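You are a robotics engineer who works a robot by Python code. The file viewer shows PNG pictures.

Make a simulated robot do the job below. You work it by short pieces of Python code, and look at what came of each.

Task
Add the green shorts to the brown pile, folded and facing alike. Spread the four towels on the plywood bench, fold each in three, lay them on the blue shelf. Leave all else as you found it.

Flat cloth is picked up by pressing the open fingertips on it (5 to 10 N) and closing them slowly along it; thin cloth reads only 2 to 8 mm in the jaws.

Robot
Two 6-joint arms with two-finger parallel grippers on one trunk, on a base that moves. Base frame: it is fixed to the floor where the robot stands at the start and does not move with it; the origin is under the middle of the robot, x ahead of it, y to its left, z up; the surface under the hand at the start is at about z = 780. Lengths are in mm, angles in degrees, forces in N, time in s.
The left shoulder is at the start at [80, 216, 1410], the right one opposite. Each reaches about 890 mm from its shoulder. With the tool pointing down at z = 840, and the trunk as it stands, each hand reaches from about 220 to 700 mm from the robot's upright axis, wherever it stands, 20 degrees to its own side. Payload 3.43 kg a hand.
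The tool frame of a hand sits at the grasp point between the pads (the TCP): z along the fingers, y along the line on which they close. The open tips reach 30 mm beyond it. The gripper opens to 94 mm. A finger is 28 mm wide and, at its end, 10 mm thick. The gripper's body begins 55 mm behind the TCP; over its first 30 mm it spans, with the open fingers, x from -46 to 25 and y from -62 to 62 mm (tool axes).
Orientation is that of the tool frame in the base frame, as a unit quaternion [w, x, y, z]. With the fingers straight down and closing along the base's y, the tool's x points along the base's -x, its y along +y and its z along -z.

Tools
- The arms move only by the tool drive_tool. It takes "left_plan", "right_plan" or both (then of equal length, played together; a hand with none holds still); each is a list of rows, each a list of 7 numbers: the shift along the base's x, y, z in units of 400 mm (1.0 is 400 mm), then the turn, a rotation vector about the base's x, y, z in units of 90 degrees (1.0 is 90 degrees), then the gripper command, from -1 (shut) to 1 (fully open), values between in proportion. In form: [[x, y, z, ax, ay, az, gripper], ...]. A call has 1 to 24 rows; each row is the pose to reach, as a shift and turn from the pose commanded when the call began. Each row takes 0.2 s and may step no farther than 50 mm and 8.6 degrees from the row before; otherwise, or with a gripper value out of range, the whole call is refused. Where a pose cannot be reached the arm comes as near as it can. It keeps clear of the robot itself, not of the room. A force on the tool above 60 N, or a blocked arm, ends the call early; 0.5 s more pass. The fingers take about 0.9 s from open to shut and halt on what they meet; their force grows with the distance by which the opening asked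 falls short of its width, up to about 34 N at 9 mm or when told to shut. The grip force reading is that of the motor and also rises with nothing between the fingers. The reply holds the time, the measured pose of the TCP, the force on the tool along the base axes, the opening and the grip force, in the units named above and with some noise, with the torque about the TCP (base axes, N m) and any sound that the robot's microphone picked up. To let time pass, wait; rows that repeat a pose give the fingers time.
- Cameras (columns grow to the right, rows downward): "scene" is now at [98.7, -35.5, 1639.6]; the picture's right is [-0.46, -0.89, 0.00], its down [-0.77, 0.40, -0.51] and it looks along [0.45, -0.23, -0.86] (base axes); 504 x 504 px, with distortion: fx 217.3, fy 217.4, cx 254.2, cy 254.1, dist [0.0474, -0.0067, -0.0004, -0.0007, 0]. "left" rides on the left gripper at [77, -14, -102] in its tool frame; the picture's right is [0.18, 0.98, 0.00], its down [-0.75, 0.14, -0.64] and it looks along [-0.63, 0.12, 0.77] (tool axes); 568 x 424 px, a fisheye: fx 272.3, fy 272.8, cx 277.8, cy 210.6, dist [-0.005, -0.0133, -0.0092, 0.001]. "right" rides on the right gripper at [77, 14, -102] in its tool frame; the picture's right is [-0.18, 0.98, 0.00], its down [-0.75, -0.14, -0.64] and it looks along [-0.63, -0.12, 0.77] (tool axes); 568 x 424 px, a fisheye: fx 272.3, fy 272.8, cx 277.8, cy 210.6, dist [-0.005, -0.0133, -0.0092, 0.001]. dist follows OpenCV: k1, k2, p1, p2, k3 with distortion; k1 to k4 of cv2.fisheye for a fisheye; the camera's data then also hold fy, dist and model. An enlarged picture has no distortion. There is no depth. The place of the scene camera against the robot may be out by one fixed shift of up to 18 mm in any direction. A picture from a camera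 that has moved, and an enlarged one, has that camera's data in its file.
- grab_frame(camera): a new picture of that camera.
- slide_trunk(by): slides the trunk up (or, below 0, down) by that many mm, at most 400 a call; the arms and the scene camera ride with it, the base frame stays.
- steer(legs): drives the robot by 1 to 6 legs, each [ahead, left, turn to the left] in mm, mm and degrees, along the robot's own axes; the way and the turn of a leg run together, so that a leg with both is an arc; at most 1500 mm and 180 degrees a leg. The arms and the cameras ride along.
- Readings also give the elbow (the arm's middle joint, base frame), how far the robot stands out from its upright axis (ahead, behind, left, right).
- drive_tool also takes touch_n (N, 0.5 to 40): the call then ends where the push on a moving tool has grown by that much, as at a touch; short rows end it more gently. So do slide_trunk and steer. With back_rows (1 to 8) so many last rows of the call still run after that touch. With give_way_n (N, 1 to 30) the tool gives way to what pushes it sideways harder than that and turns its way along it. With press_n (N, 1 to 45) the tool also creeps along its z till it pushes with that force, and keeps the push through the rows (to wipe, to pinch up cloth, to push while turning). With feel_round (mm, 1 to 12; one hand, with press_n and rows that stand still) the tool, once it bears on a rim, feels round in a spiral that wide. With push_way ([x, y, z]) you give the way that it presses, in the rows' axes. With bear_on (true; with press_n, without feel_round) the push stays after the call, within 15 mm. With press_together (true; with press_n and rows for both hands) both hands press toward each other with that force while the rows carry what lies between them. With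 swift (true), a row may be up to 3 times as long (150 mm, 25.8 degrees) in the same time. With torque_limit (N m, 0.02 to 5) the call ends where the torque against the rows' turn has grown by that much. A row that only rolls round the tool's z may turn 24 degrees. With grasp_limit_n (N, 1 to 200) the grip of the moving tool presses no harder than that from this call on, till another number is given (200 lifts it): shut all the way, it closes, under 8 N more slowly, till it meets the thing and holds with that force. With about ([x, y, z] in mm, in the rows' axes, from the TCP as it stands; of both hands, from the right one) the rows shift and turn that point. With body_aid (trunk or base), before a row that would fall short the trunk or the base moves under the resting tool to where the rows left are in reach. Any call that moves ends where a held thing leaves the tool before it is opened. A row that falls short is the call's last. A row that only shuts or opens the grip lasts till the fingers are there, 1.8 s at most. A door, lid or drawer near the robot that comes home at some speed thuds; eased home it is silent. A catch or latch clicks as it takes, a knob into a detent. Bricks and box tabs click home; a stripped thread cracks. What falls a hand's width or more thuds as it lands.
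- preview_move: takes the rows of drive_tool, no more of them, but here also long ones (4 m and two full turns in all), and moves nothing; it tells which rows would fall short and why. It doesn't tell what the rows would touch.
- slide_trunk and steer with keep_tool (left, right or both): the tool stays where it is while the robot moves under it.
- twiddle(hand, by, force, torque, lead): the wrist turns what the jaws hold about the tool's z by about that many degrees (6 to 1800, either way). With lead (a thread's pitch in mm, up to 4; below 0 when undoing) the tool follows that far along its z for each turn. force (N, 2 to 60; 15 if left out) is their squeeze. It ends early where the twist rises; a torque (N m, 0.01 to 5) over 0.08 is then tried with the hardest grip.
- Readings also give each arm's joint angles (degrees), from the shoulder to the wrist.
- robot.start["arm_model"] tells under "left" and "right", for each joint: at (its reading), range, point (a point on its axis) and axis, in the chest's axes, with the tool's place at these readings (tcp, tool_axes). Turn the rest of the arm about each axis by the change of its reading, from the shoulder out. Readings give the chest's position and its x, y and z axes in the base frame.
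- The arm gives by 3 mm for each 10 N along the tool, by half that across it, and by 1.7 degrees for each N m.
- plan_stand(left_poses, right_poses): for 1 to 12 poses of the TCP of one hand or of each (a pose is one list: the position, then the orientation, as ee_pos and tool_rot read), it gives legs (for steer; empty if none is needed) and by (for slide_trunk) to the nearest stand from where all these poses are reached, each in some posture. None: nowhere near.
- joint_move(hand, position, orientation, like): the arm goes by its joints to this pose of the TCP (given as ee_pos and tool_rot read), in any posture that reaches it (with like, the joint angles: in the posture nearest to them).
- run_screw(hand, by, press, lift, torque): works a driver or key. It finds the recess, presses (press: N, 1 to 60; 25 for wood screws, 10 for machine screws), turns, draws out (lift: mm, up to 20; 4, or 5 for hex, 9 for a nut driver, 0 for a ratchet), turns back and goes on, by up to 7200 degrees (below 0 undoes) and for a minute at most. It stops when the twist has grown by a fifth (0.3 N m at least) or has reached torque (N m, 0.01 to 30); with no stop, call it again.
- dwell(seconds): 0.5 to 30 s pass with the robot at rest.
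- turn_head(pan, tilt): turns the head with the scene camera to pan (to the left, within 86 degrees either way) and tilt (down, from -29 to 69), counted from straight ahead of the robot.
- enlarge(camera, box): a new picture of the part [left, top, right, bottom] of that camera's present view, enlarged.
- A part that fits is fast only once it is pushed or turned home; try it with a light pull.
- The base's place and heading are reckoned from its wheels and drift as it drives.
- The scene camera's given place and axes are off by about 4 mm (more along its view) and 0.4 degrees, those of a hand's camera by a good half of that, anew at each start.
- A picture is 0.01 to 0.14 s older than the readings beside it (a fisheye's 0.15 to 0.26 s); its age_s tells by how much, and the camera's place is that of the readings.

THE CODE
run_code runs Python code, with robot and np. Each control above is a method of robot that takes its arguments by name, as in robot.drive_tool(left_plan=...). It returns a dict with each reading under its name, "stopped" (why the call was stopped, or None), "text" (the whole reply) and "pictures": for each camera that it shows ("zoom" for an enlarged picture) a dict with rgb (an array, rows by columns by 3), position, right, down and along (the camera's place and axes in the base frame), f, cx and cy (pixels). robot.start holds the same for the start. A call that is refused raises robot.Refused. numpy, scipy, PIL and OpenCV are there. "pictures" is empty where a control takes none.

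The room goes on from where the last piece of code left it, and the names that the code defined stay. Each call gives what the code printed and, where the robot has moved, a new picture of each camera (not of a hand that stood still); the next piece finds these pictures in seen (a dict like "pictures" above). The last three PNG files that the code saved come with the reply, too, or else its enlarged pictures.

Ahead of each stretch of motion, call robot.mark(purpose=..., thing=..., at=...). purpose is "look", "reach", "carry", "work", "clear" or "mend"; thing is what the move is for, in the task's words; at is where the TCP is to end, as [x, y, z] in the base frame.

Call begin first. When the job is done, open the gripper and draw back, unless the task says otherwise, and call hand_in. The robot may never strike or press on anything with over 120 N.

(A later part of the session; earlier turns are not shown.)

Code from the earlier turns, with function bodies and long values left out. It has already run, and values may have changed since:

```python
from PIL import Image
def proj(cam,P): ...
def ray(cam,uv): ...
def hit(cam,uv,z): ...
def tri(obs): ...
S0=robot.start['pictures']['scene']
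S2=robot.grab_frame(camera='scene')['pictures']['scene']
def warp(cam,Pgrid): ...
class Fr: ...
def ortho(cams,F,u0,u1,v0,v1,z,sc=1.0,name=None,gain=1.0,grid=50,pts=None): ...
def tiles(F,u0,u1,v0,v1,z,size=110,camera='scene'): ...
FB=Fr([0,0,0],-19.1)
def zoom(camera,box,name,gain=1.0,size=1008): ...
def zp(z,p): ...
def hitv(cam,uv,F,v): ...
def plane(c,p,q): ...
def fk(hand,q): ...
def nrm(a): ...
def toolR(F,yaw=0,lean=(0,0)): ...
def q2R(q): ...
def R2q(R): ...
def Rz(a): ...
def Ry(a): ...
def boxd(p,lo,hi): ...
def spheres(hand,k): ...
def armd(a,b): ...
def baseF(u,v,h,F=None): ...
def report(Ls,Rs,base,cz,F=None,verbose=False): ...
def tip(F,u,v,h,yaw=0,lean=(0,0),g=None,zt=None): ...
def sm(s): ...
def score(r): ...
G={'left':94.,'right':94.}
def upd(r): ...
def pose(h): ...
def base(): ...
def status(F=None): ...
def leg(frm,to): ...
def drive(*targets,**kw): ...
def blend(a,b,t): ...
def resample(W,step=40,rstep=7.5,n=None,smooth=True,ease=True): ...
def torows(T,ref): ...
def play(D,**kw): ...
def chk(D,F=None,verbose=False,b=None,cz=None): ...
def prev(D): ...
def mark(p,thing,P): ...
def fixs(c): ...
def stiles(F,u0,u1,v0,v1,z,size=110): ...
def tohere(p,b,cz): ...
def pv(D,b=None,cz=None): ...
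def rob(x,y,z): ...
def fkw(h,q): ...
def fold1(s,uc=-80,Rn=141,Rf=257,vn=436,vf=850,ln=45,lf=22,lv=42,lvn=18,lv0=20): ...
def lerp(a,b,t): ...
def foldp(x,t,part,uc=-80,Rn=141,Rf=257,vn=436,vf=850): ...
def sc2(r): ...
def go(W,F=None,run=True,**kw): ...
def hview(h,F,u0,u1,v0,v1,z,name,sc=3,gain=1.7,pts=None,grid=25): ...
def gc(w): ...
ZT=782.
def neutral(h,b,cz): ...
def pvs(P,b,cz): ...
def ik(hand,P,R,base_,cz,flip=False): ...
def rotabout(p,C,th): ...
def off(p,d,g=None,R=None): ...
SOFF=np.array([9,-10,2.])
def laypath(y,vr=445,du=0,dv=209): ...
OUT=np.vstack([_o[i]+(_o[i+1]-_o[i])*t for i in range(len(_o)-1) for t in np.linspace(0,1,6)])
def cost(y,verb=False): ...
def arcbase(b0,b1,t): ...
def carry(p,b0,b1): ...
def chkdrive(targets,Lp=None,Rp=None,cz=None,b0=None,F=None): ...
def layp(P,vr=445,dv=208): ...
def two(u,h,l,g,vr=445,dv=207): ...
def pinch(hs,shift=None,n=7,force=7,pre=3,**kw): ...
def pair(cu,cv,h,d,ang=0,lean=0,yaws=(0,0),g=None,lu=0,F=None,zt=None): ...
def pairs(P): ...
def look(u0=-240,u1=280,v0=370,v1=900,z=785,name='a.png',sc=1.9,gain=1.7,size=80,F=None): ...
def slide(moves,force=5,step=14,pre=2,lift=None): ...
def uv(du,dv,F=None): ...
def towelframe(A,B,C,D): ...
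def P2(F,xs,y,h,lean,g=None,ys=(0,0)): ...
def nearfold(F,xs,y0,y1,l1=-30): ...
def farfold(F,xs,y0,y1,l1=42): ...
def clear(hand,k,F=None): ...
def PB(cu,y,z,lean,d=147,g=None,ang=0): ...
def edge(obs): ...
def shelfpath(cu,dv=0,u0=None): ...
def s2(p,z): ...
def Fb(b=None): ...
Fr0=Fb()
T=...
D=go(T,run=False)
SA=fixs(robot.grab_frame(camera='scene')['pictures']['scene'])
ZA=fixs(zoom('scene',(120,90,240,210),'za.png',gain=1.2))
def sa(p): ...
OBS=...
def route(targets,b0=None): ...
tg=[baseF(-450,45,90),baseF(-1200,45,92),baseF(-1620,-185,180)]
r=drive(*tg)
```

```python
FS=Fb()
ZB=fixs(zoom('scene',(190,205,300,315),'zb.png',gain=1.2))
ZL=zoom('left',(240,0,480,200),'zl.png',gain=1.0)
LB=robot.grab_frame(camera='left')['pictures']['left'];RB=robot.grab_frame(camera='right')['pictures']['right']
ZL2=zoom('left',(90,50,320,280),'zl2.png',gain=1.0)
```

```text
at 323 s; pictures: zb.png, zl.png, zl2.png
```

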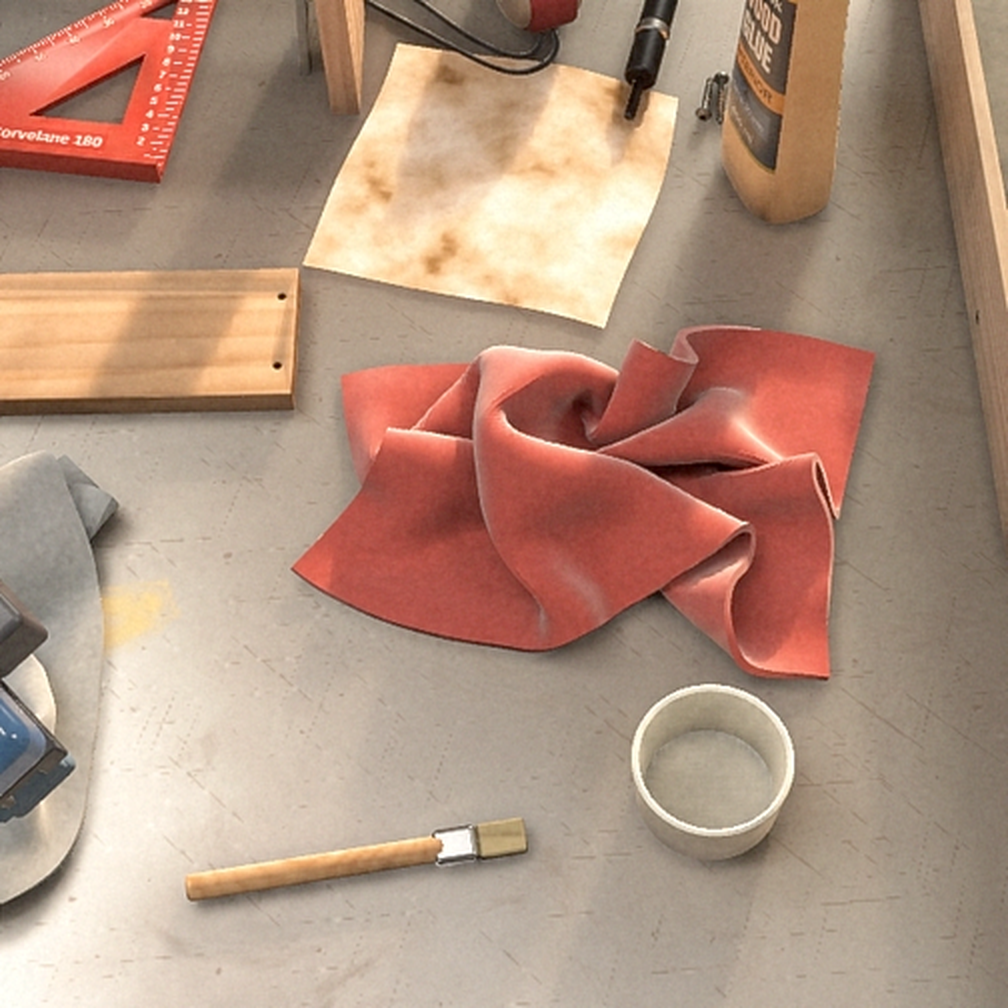

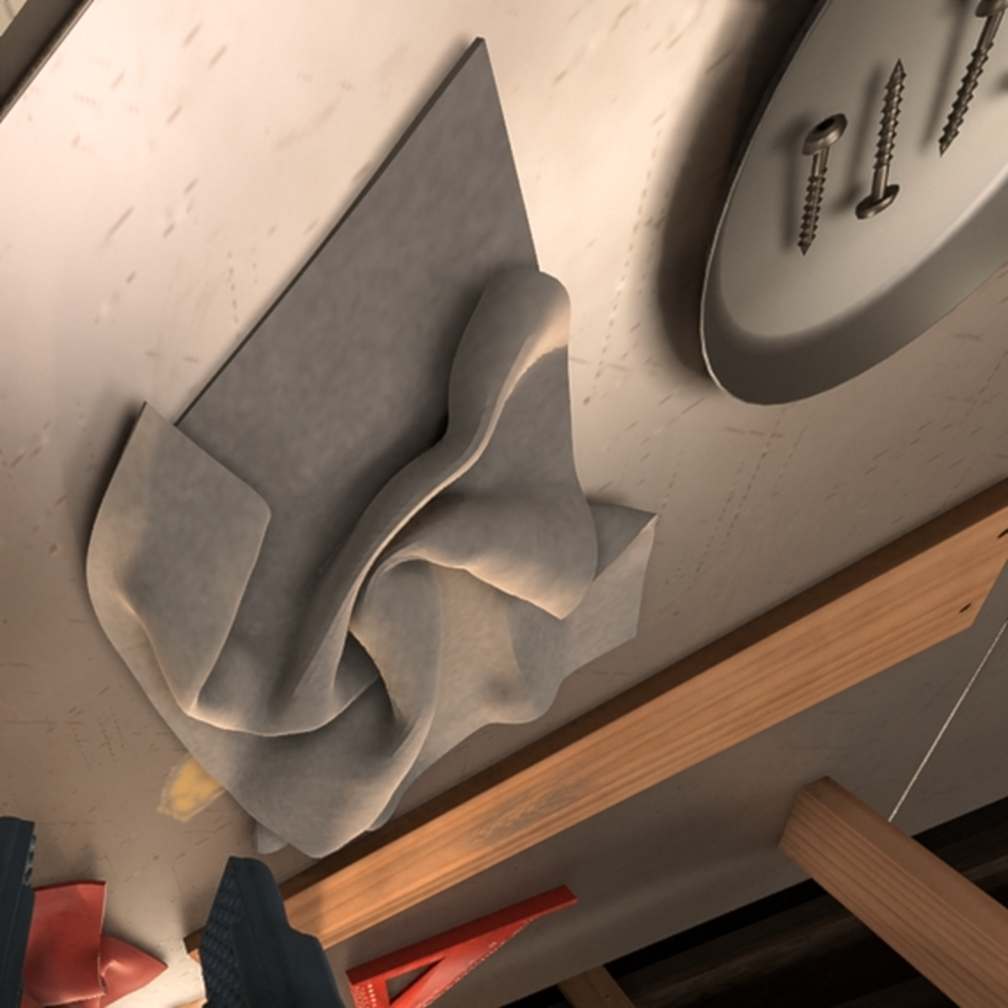

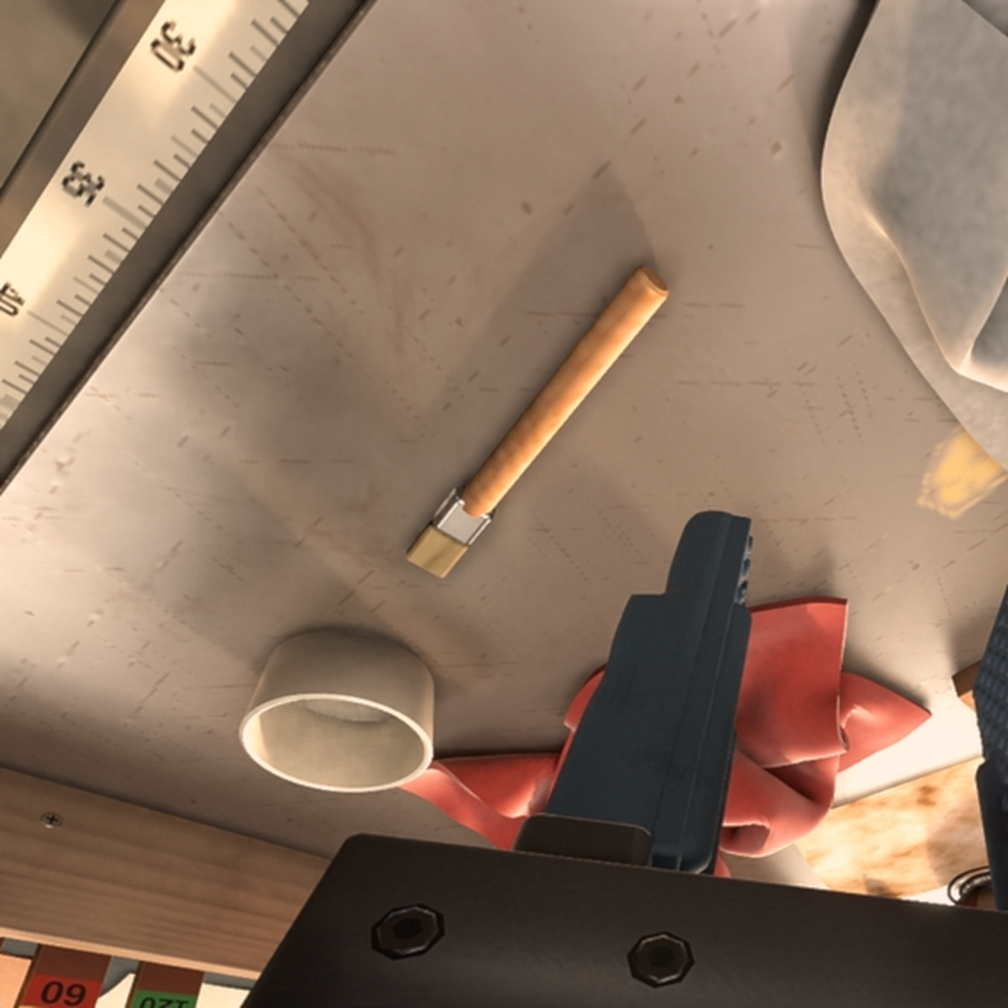

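```python
def T2(*obs):
    P,e=tri([(z,zp(z,p)) for z,p in obs]);return FS.l(P).round(1),e
print('red NL',T2((ZB,(291,570)),(ZL2,(846,599))),T2((ZB,(291,570)),(ZA,(425,461))))
print('red FL',T2((ZB,(341,376)),(ZL2,(931,713))),T2((ZB,(341,376)),(ZA,(297,437))))
print('brush end',T2((ZB,(187,888)),(ZL2,(654,278))))
print('brush tip a',T2((ZB,(523,818)),(ZL2,(445,577))))
print('grey NL',T2((ZL,(481,39)),(ZA,(544,702))))
print('grey FL',T2((ZL,(637,636)),(ZA,(194,709))))
print('grey NR',T2((ZL,(145,403)),(ZA,(585,588))),T2((ZL,(270,518)),(ZA,(506,594))))
```

```text
red NL (array([-137.3,  597.9,  848.6]), [4.4, 4.4]) (array([-125.7,  553.8,  913.7]), [11.4, 11.4])
red FL (array([-120.7,  718.1,  848.9]), [2.4, 2.4]) (array([-109.9,  663.5,  912.6]), [11.3, 11.3])
brush end (array([-173.3,  425.1,  849.4]), [9.7, 9.7])
brush tip a (array([-19. , 455.7, 861.8]), [8.3, 8.3])
grey NL (array([-380. ,  361. ,  913.6]), [2.9, 2.9])
grey FL (array([-431.3,  580.4,  912.3]), [5.4, 5.4])
grey NR (array([-281.7,  362.3,  932.1]), [4.3, 4.3]) (array([-301.1,  409.6,  935.3]), [2.5, 2.5])
at 323 s; pictures: none, as the robot has not moved
```

```python
ZR=zoom('right',(330,90,530,290),'zr.png',gain=1.0)
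ZR2=zoom('right',(225,120,385,280),'zr2.png',gain=1.0)
ZBw=dict(ZB);ZBw['position']=ZB['position']-Rz(base()[0][2])@SOFF+Rz(-19.6)@SOFF
for nm,a,b in (('red NL',(291,570),(846,599)),('red FL',(341,376),(931,713)),('brush',(187,888),(654,278)),('tip',(523,818),(445,577))):
    print(nm,T2((ZBw,a),(ZL2,b)))
```

```text
red NL (array([-152.2,  561.9,  884.2]), [2.9, 2.9])
red FL (array([-135.5,  678.9,  878.6]), [3.5, 3.5])
brush (array([-186. ,  401.5,  888.9]), [1.7, 1.7])
tip (array([-39.2, 436.5, 884. ]), [1.2, 1.2])
at 323 s; pictures: zr.png, zr2.png
```

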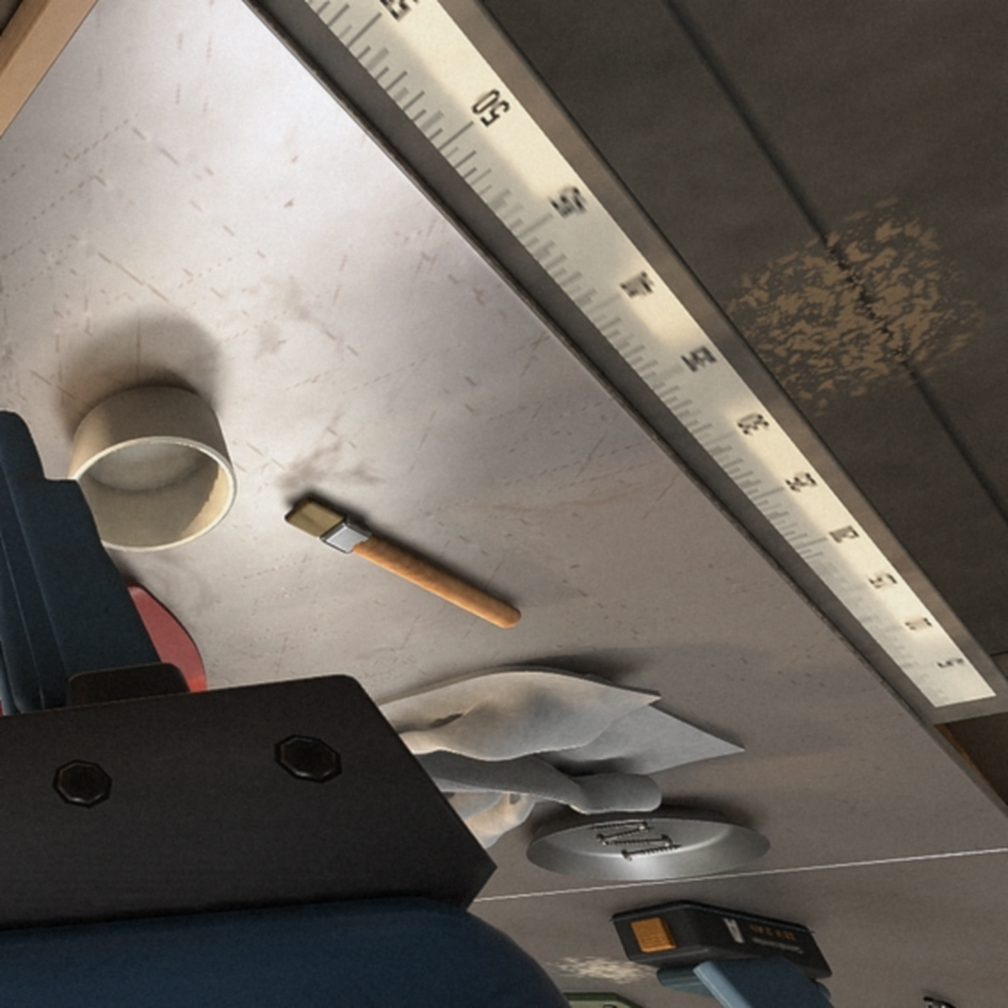

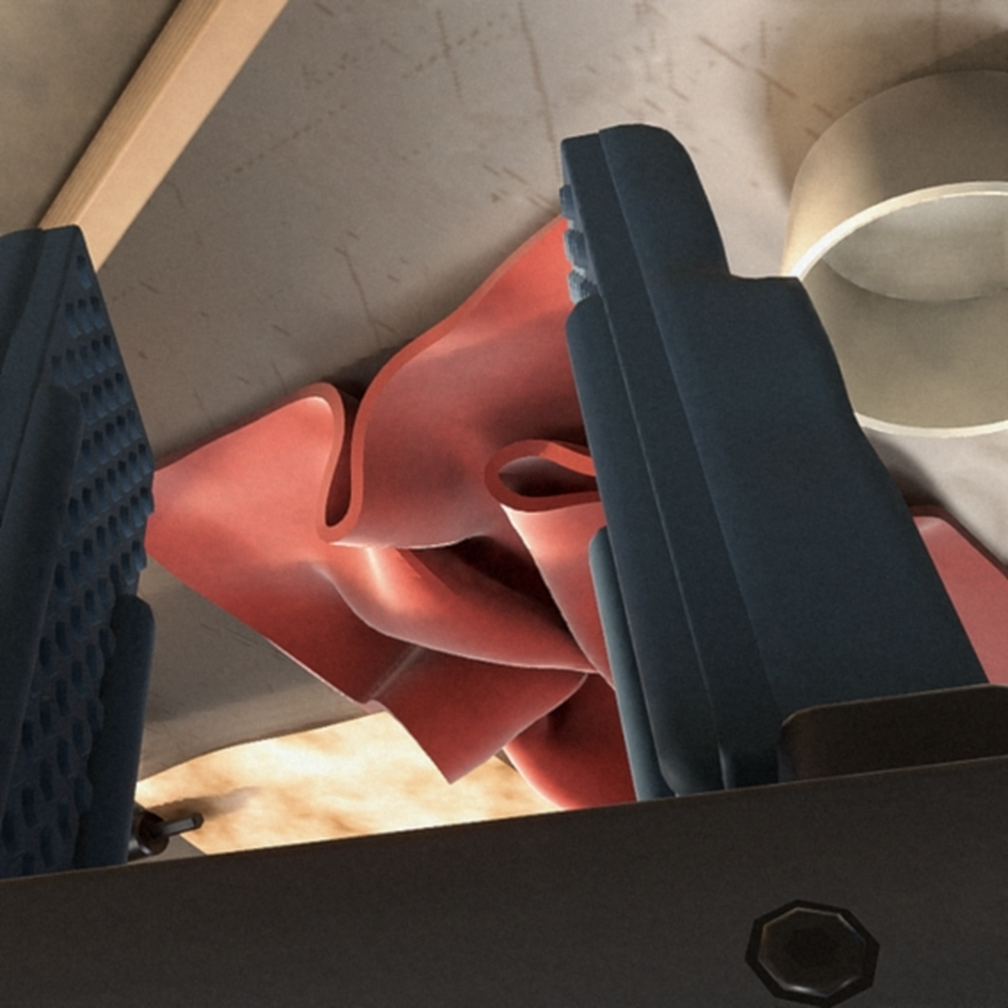

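```python
pts={}
for nm,obs in (('brush end',((ZL2,(654,278)),(ZR,(517,620)))),('tip a',((ZL2,(445,577)),(ZR,(285,517)))),('tip b',((ZL2,(406,556)),(ZR,(304,496)))),('grey NL',((ZL,(481,39)),(ZR,(746,748)))),('grey NR',((ZL,(145,403)),(ZR,(660,697))))):
    P,e=tri([(z,zp(z,p)) for z,p in obs]);pts[nm]=P;print(nm,FS.l(P).round(1),e)
raw=dict(ZB);raw['position']=ZB['position']-Rz(base()[0][2])@SOFF
for nm,p in (('brush end',(187,888)),('tip a',(523,818)),('tip b',(527,850))):
    Q=hit(raw,zp(raw,p),pts[nm][2]);print(nm,'world offset',(pts[nm]-Q).round(1))
print(Rz(-19.6)@SOFF)
```

```text
brush end [-184.1  399.2  881.4] [3.1, 3.1]
tip a [-36.  434.4 878.7] [3.1, 3.1]
tip b [-31.8 420.9 875.5] [2.1, 2.1]
grey NL [-395.9  369.2  881.2] [3.3, 3.3]
grey NR [-285.6  376.7  891.2] [2.4, 2.4]
brush end world offset [ 11.9 -11.4   0. ]
tip a world offset [ 10.7 -10.8   0. ]
tip b world offset [11.  -8.5  0. ]
[  5.12400138 -12.43963866   2.        ]
at 323 s; pictures: none, as the robot has not moved
```

```python
WOFF={'v':np.array([11.,-10.5,0])}
def fixs(c):
    c=dict(c);c['position']=c['position']+WOFF['v'];return c
Z2=875.
ZAw=dict(ZA);ZAw['position']=ZA['position']-Rz(99.7-19.1)@SOFF+np.array([8,-11,1.])
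for nm,p,P in (('grey NL',(544,702),pts['grey NL']),('brush',(608,515),pts['brush end'])):
    print(nm,'true-odometry in FB',(FB.l(hit(ZAw,zp(ZAw,p),P[2]))-FB.l(P)).round())
look(-520,260,280,860,880,'m1.png',sc=1.6,gain=1.1,F=FS)
ortho([LB,ZL],FS,-520,-150,300,680,881,3,'m2.png',gain=1.0,grid=25);
```

```text
grey NL true-odometry in FB [-34.  -7.   0.]
brush true-odometry in FB [-38.  -2.   0.]
at 323 s; pictures: m1.png, m2.png
```

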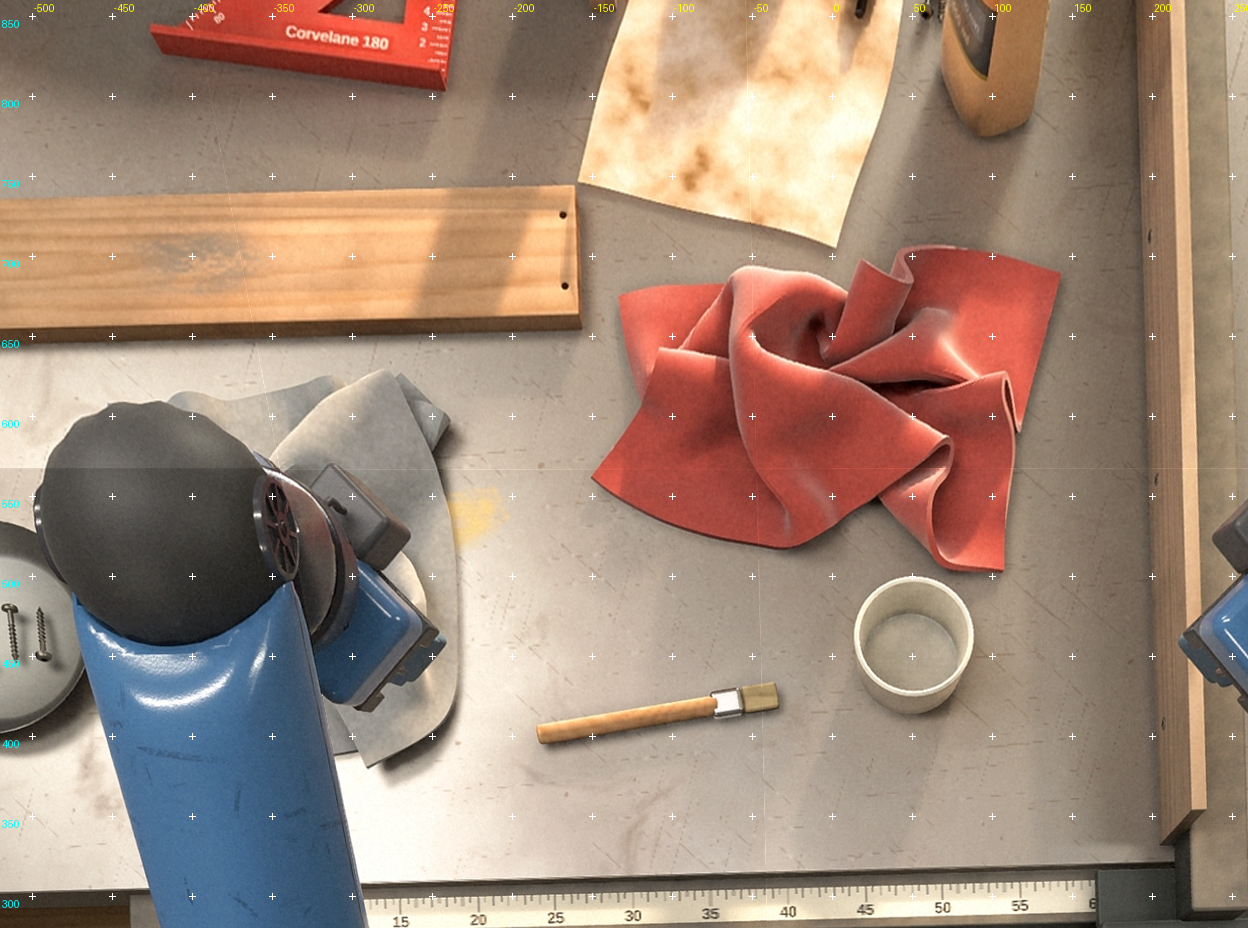

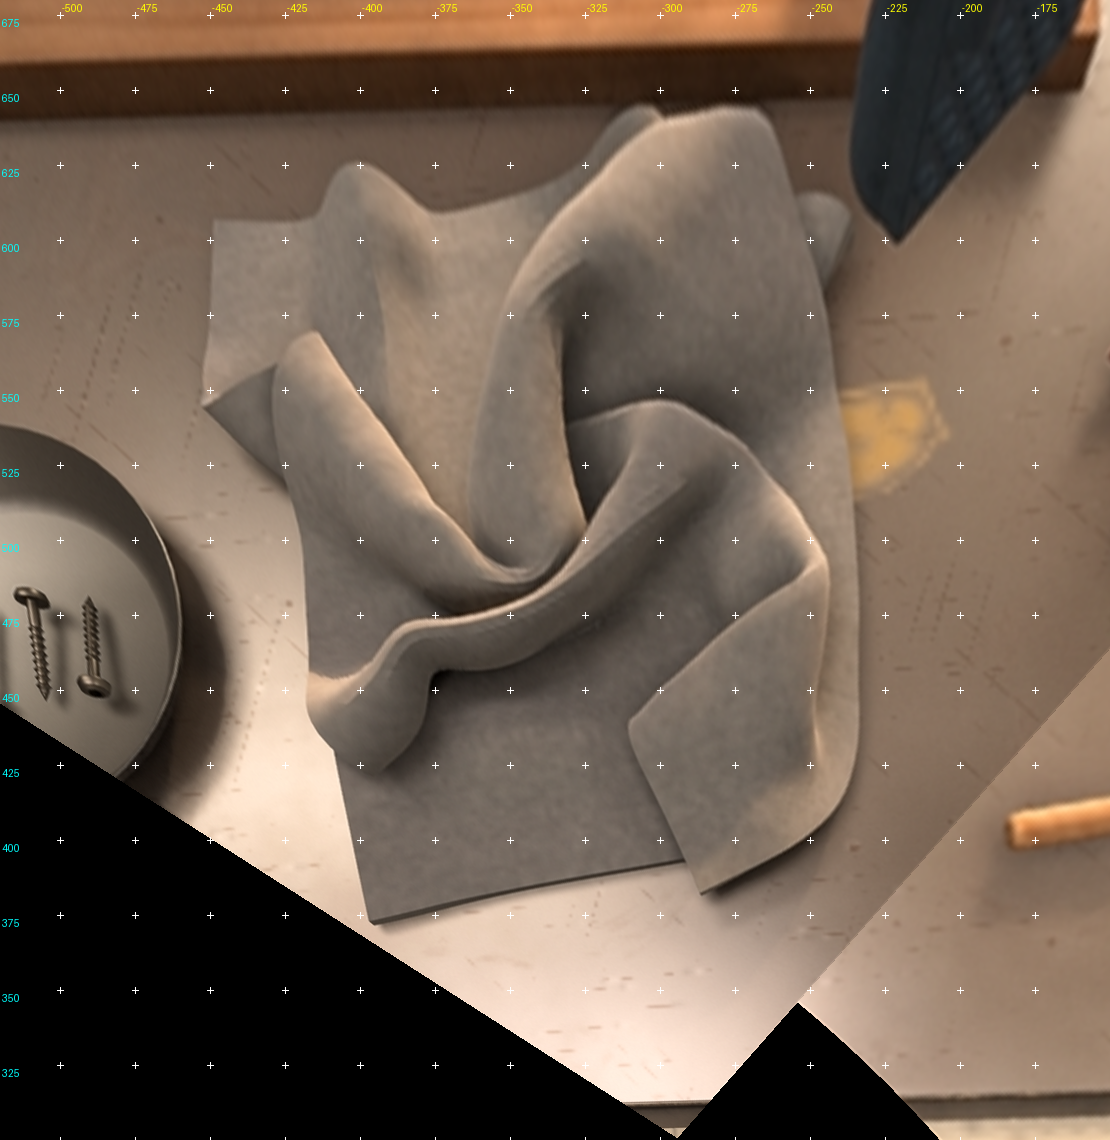

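```python
ZD=fixs(zoom('scene',(0,200,150,350),'zd.png',gain=1.1))
SAw=dict(SA);SAw['position']=SA['position']-Rz(99.7-19.1)@SOFF+np.array([8,-11,1.])+uv(36,4)
SBw=fixs(robot.grab_frame(camera='scene')['pictures']['scene'])
P,e=tri([(SAw,sa((296,412))),(SBw,(88,243))]);print('bit tip',FS.l(P).round(),e)
P,e=tri([(SAw,sa((292,500))),(SBw,(2,268))]);print('drill rear',FS.l(P).round(),e)
def tS(u,v,h,yaw,lean=(0,0),g=None): return tip(FS,u,v,h,yaw,lean,g,zt=Z2)
bb=baseF(-200,-10,15,FS)
Lp=[tS(-380,386,5,-79,(0,0),34),tS(-459,354,5,-85,(0,0),34)]
for yr in (112,-68,22):
    Rp=[tS(-268,402,15,yr,(0,0),34),tS(-230,375,5,yr+70,(0,0),34)]
    print(yr,report(Lp,Rp,bb,1500)[[0,1,5,6,10]],ik('right',Rp[0][0],Rp[0][1],bb,1500)['q'].round(),pvs({'left':Lp,'right':Rp},bb,1500))
print([ (j['range']) for j in robot.start['arm_model']['right']['joints']] if 'joints' in robot.start['arm_model']['right'] else robot.start['arm_model']['right'])
```

```text
bit tip [-613.  564. 1068.] [5.0, 5.0]
drill rear [-832.  455. 1076.] [2.8, 2.8]
112 [ 22. 144.  21. 151.  14.] [-27.   4.   0.  90.   0. -94. -70.] ok
-68 [ 22. 144.  21. 151. -32.] [-27.   4.   0.  90.   0. -94. 110.] ok
22 [ 22. 144.  21. 151.  -5.] [-27.   4.   0.  90.   0. -94.  20.] ok
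{'at': [17.8, -6.33, 0.0, 112.29, 0.0, -105.97, -17.77], 'range': [[-107.0, 107.0], [-66.0, 124.0], [0.0, 0.0], [2.0, 147.0], [-164.0, 164.0], [-115.0, 115.0], [-172.0, 172.0]], 'point': [[79.7, -215.6, 102.1], [79.8, -215.6, 0.2], [68.4, -211.9, -107.8], [76.8, -214.6, -364.1], [179.5, -247.6, -371.7], [377.2, -311.0, -312.3], [377.2, -311.0, -382.3]], 'axis': [[0.0002, 0.0, -1.0], [-0.3056, -0.9522, 0.0], [0.0, 0.0, 0.0], [-0.3056, -0.9522, 0.0], [0.9154, -0.2938, 0.2751], [-0.3056, -0.9522, 0.0], [0.0, 0.0, -1.0]], 'slides': [False, False, False, False, False, False, False], 'tcp': [377.2, -311.0, -517.3], 'tool_axes': [[-1.0, 0.0004, 0.0], [0.0004, 1.0, 0.0], [0.0, 0.0, -1.0]]}
at 323 s; pictures: scene, zd.png
```

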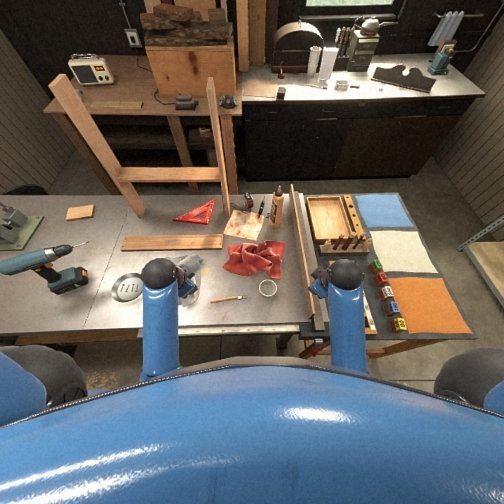

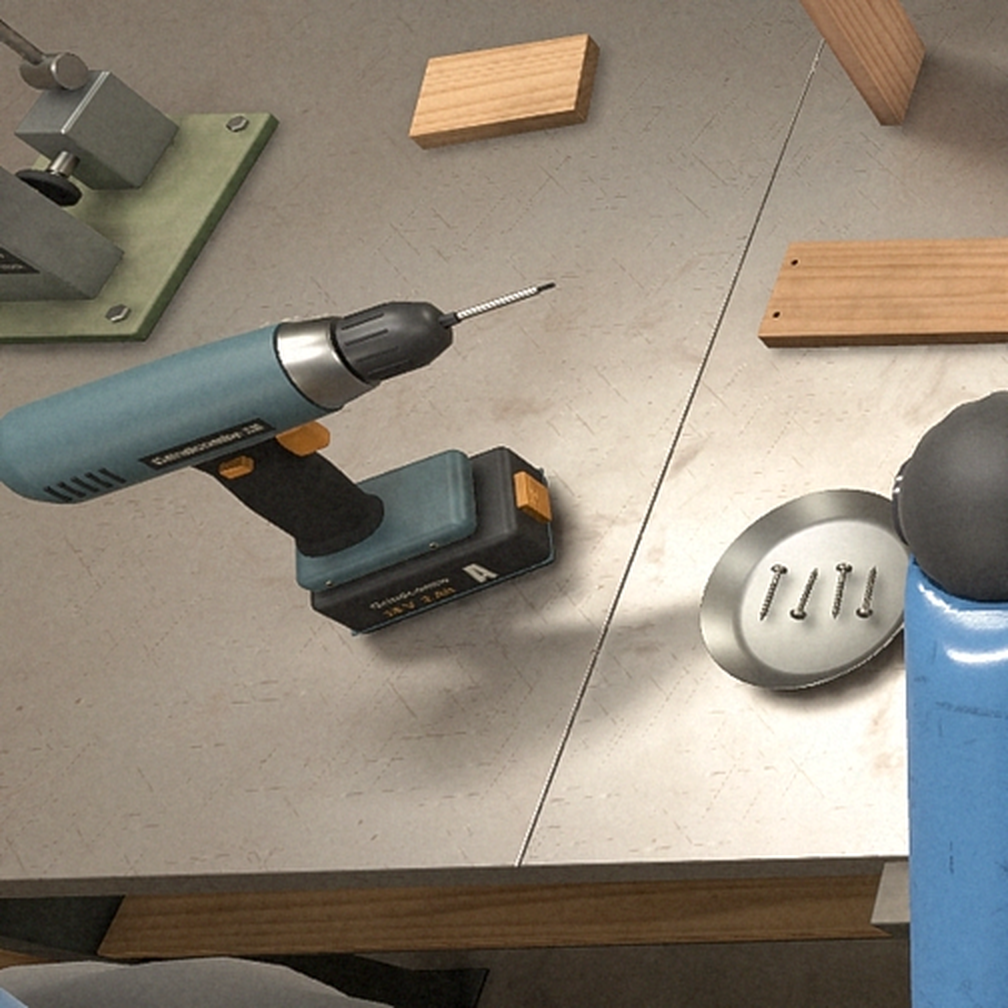

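```python
def chk(D,F=None,verbose=False,b=None,cz=None):
    b0,cz0=base();b=b or b0;cz=cz or cz0;n=len(next(iter(D.values())))
    T={h:D.get(h,[pose(h)]*n) for h in('left','right')}
    r=report(T['left'],T['right'],b,cz,F,verbose);print('rows',n,'L',r[:5],'R',r[5:10],'arms',r[10]);return r
bb=baseF(-200,-15,15,FS)
route([bb])
mark('reach','grey towel: near corners',FS.w(-320,395,Z2+35))
r=drive(bb);print(r['stopped']);status(FS)
go({'left':[tS(-420,365,120,-60,(0,8),36),tS(-384,386,70,-79,(0,3),34),tS(-382,386,45,-79,(0,3),34)],
    'right':[tS(-180,420,125,85,(-6,8),20),tS(-250,406,75,105,(-12,0),2),tS(-254,405,50,105,(-12,0),0)]},step=36)
status(FS)
hview('left',FS,-500,-200,300,560,879,'hl.png',gain=1.0);hview('right',FS,-400,-120,300,560,888,'hr.png',gain=1.0)
```

```text
{'saw': 66, 'rail': 23, 'handle': 42}
None
t 325.4 base [-192.  -11. 1500.] h 14.6
left tip [-511.9  319.3 1051. ] lean [-5. 18.] w 43.8 gf 0.0 F [-0.9, -0.5, -1.0] q [2, -12, 0, 134, 0, -104, -47]
right tip [ -96.3  428.  1049.8] lean [-5. 18.] w 42.2 gf 0.0 F [0.0, 0.4, -1.5] q [-3, -12, 0, 134, -1, -104, -43]
rows 9 L [  10.  182. 1220. 1187.  606.] R [  11.  193. 1589. 1293.  840.] arms 57.0
t 327.7 base [-197.  -12. 1500.] h 14.6
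left tip [-385.8  385.1  918.7] lean [0. 3.] w 34.9 gf 0.1 F [-0.8, 0.2, 0.9] q [-21, 1, 0, 98, 0, -97, -73]
right tip [-257.9  403.7  925.2] lean [-12.   0.] w 0.0 gf 25.5 F [0.5, 1.2, 1.5] q [-21, -2, 0, 101, 10, -93, -69]
at 328 s; pictures: scene, right, left, hl.png, hr.png
```

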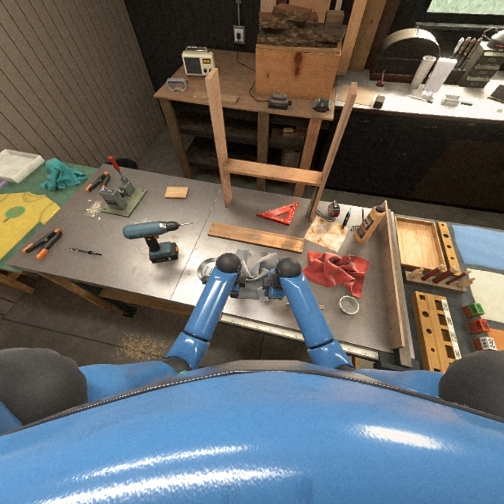

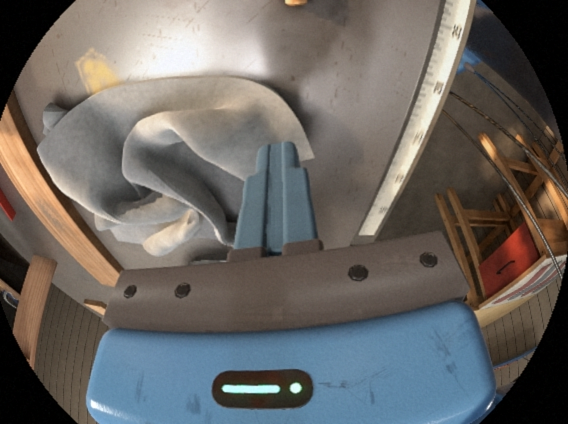

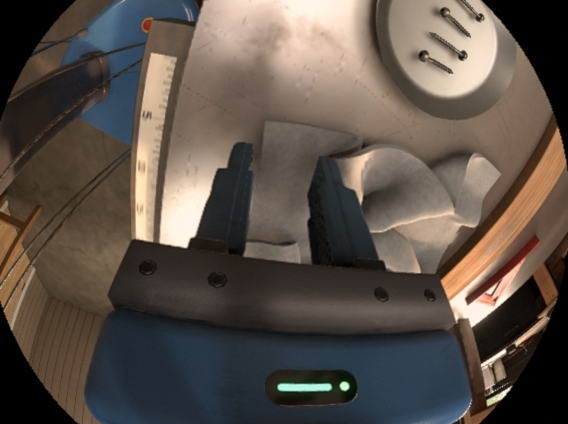

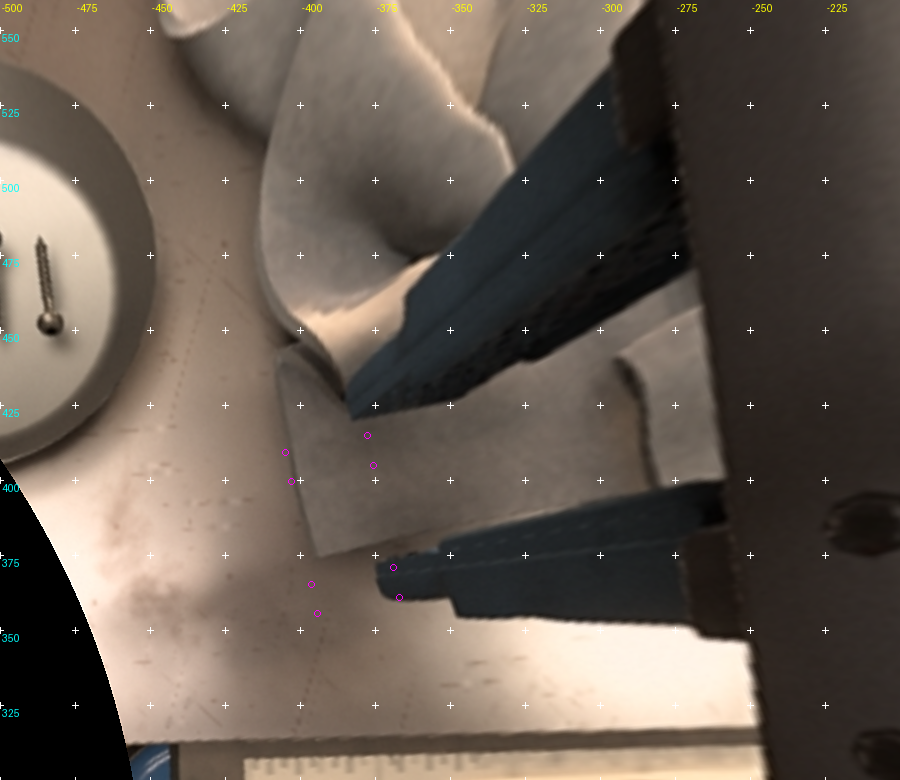

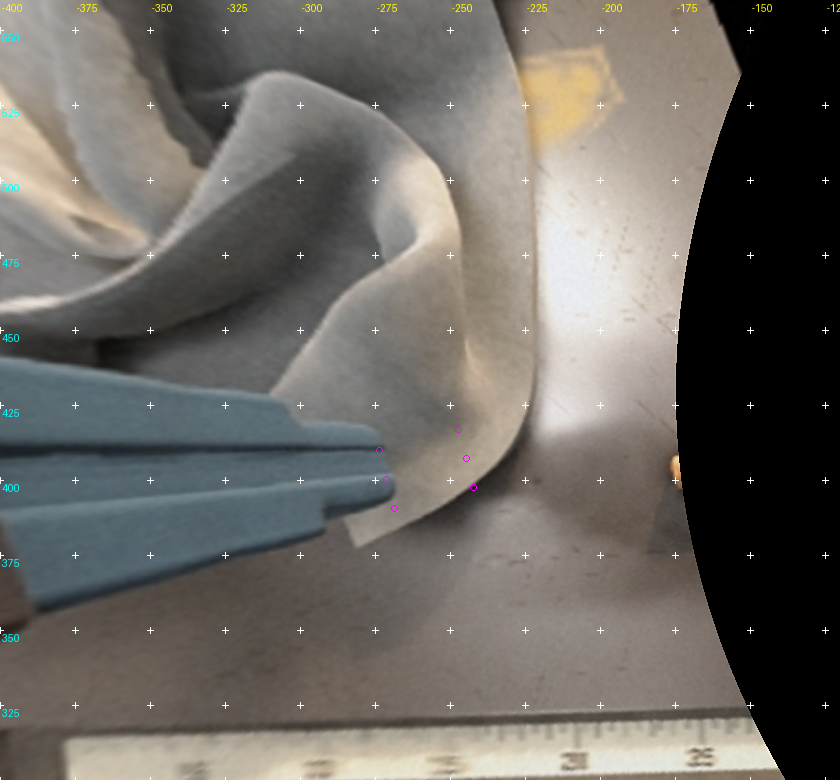

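```python
Zt=fixs(zoom('scene',(25,140,105,220),'zt.png',gain=1.2))
Zt2=fixs(zoom('scene',(0,130,150,280),'zt2.png',gain=1.2))
Image.fromarray(np.clip(255*(S0['rgb']/255.)**(1/1.5),0,255).astype(np.uint8)).resize((1008,1008),Image.LANCZOS).save('s0.png')
```

```text
at 328 s; pictures: zt.png, zt2.png, s0.png
```

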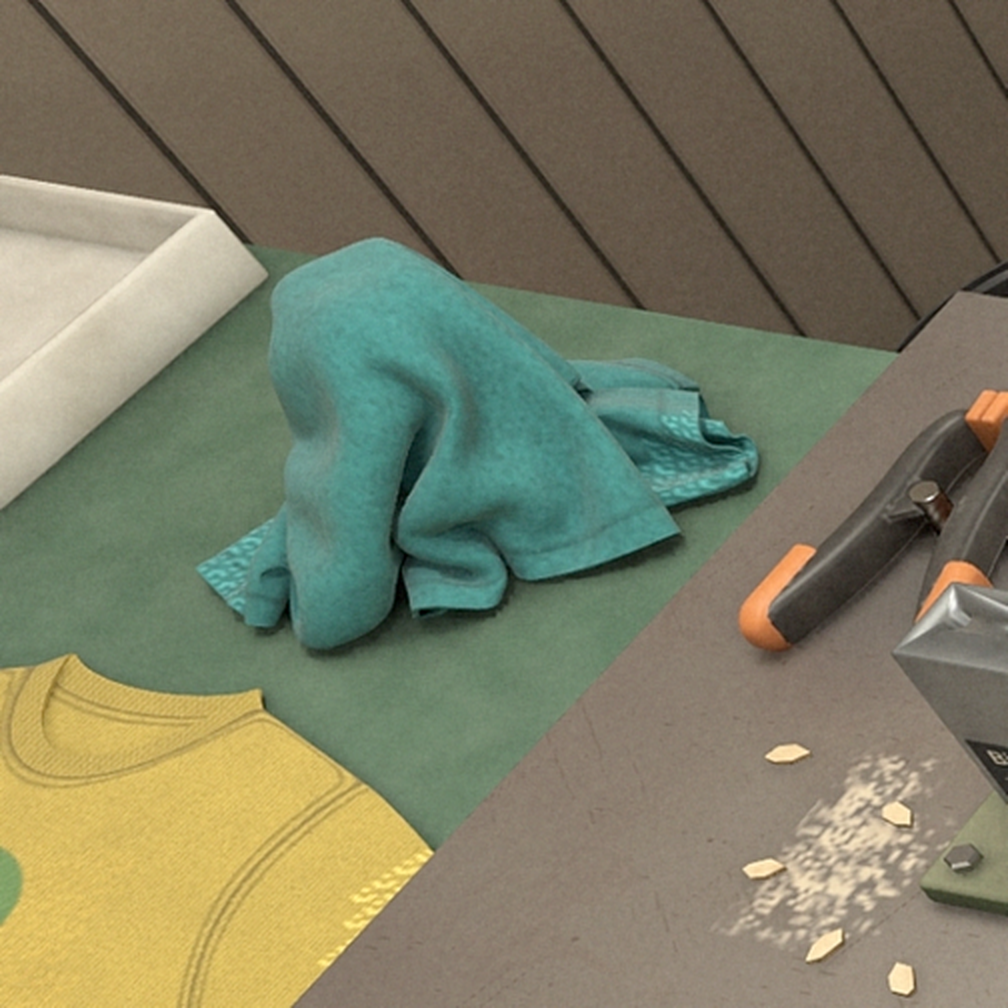

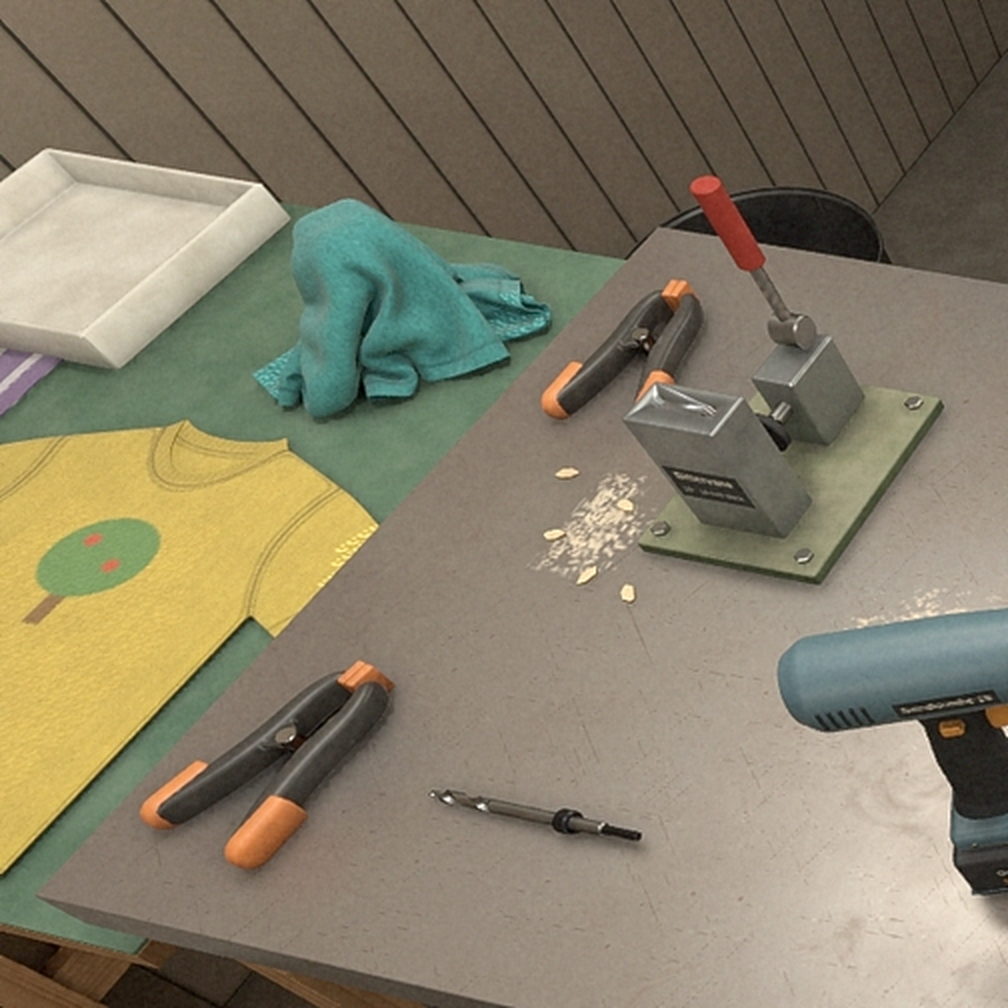

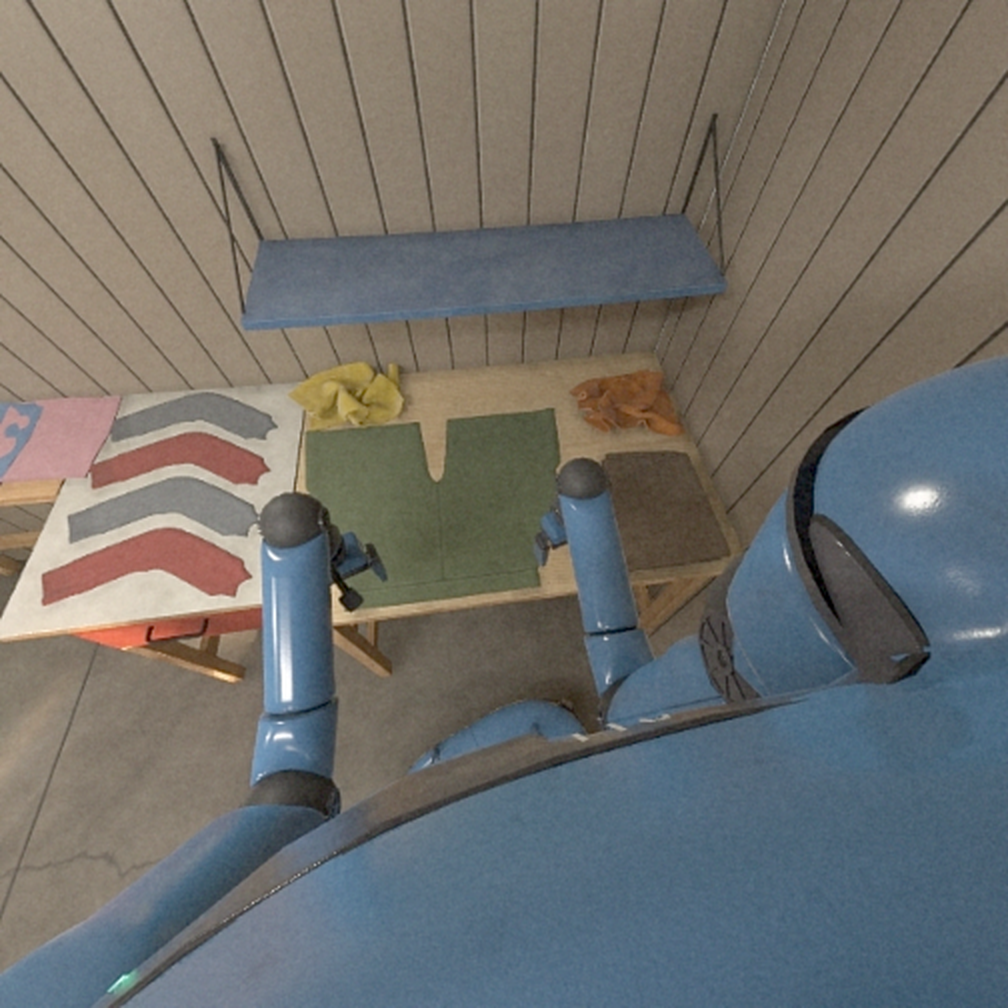

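```python
def prows(h,shift,g1,yaw,n,pre,post):
    w=G[h];s=np.asarray(shift,float);g1=w if g1 is None else g1
    rows=[[0,0,0,0,0,0,gc(w)] for _ in range(pre)]+[[*map(float,s*i/n/400),0,0,float(yaw*i/n/90),gc(w+(g1-w)*i/n)] for i in range(1,n+1)]
    G[h]=g1;return rows+[list(rows[-1]) for _ in range(post)]
def dirS(a,F=None): F=F or FS;a=np.radians(a);return np.cos(a)*F.u+np.sin(a)*F.v
go({'left':[tS(-378,389,7,-79,(0,4),34)],'right':[tS(-253,406,16,105,(-12,0),0)]},step=18)
status(FS)
r=upd(robot.drive_tool(left_plan=prows('left',14*dirS(101),0,0,6,3,2),right_plan=prows('right',1.5*dirS(0),0,0,6,3,2),press_n=6))
status(FS)
```

```text
rows 4 L [  20.  155. 1269. 1221.  674.] R [  23.  170. 1603. 1327.  867.] arms 54.0
t 329.0 base [-197.  -12. 1500.] h 14.6
left tip [-378.   389.3  882.3] lean [-0.  4.] w 34.9 gf 0.0 F [1.0, -1.7, 0.2] q [-22, 1, 0, 91, -1, -89, -71]
right tip [-253.   406.5  891.6] lean [-12.   0.] w 0.0 gf 25.4 F [1.0, 0.0, 0.3] q [-20, -2, 0, 96, 10, -87, -70]
t 331.4 base [-197.  -13. 1500.] h 14.6
left tip [-380.6  403.9  873.8] lean [-0.  4.] w 0.0 gf 24.3 F [1.1, 0.3, 5.4] q [-22, 4, 0, 87, -1, -87, -72]
right tip [-253.6  405.9  881. ] lean [-12.   0.] w 0.0 gf 25.8 F [0.7, 1.2, 0.9] q [-20, -2, 0, 93, 10, -85, -71]
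at 332 s; pictures: scene, right, left
```

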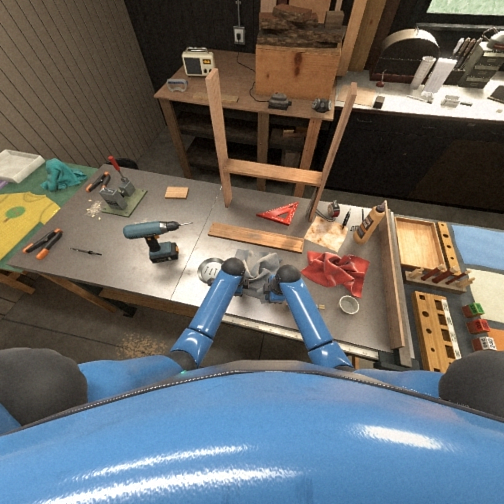

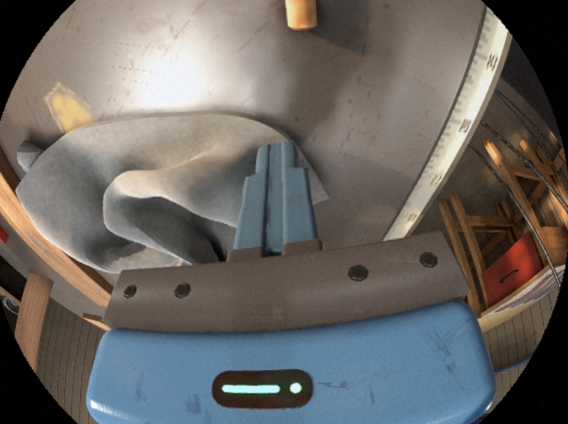

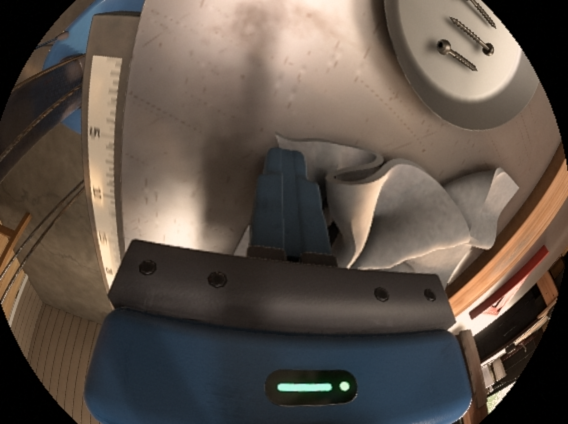

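```python
Z2=870.
hview('left',FS,-480,-280,320,520,874,'hl.png',sc=4,gain=1.1);hview('right',FS,-360,-160,320,520,880,'hr.png',sc=4,gain=1.0)
zl=zoom('left',(210,90,410,290),'zl.png',gain=1.2)
```

```text
at 332 s; pictures: hl.png, hr.png, zl.png
```

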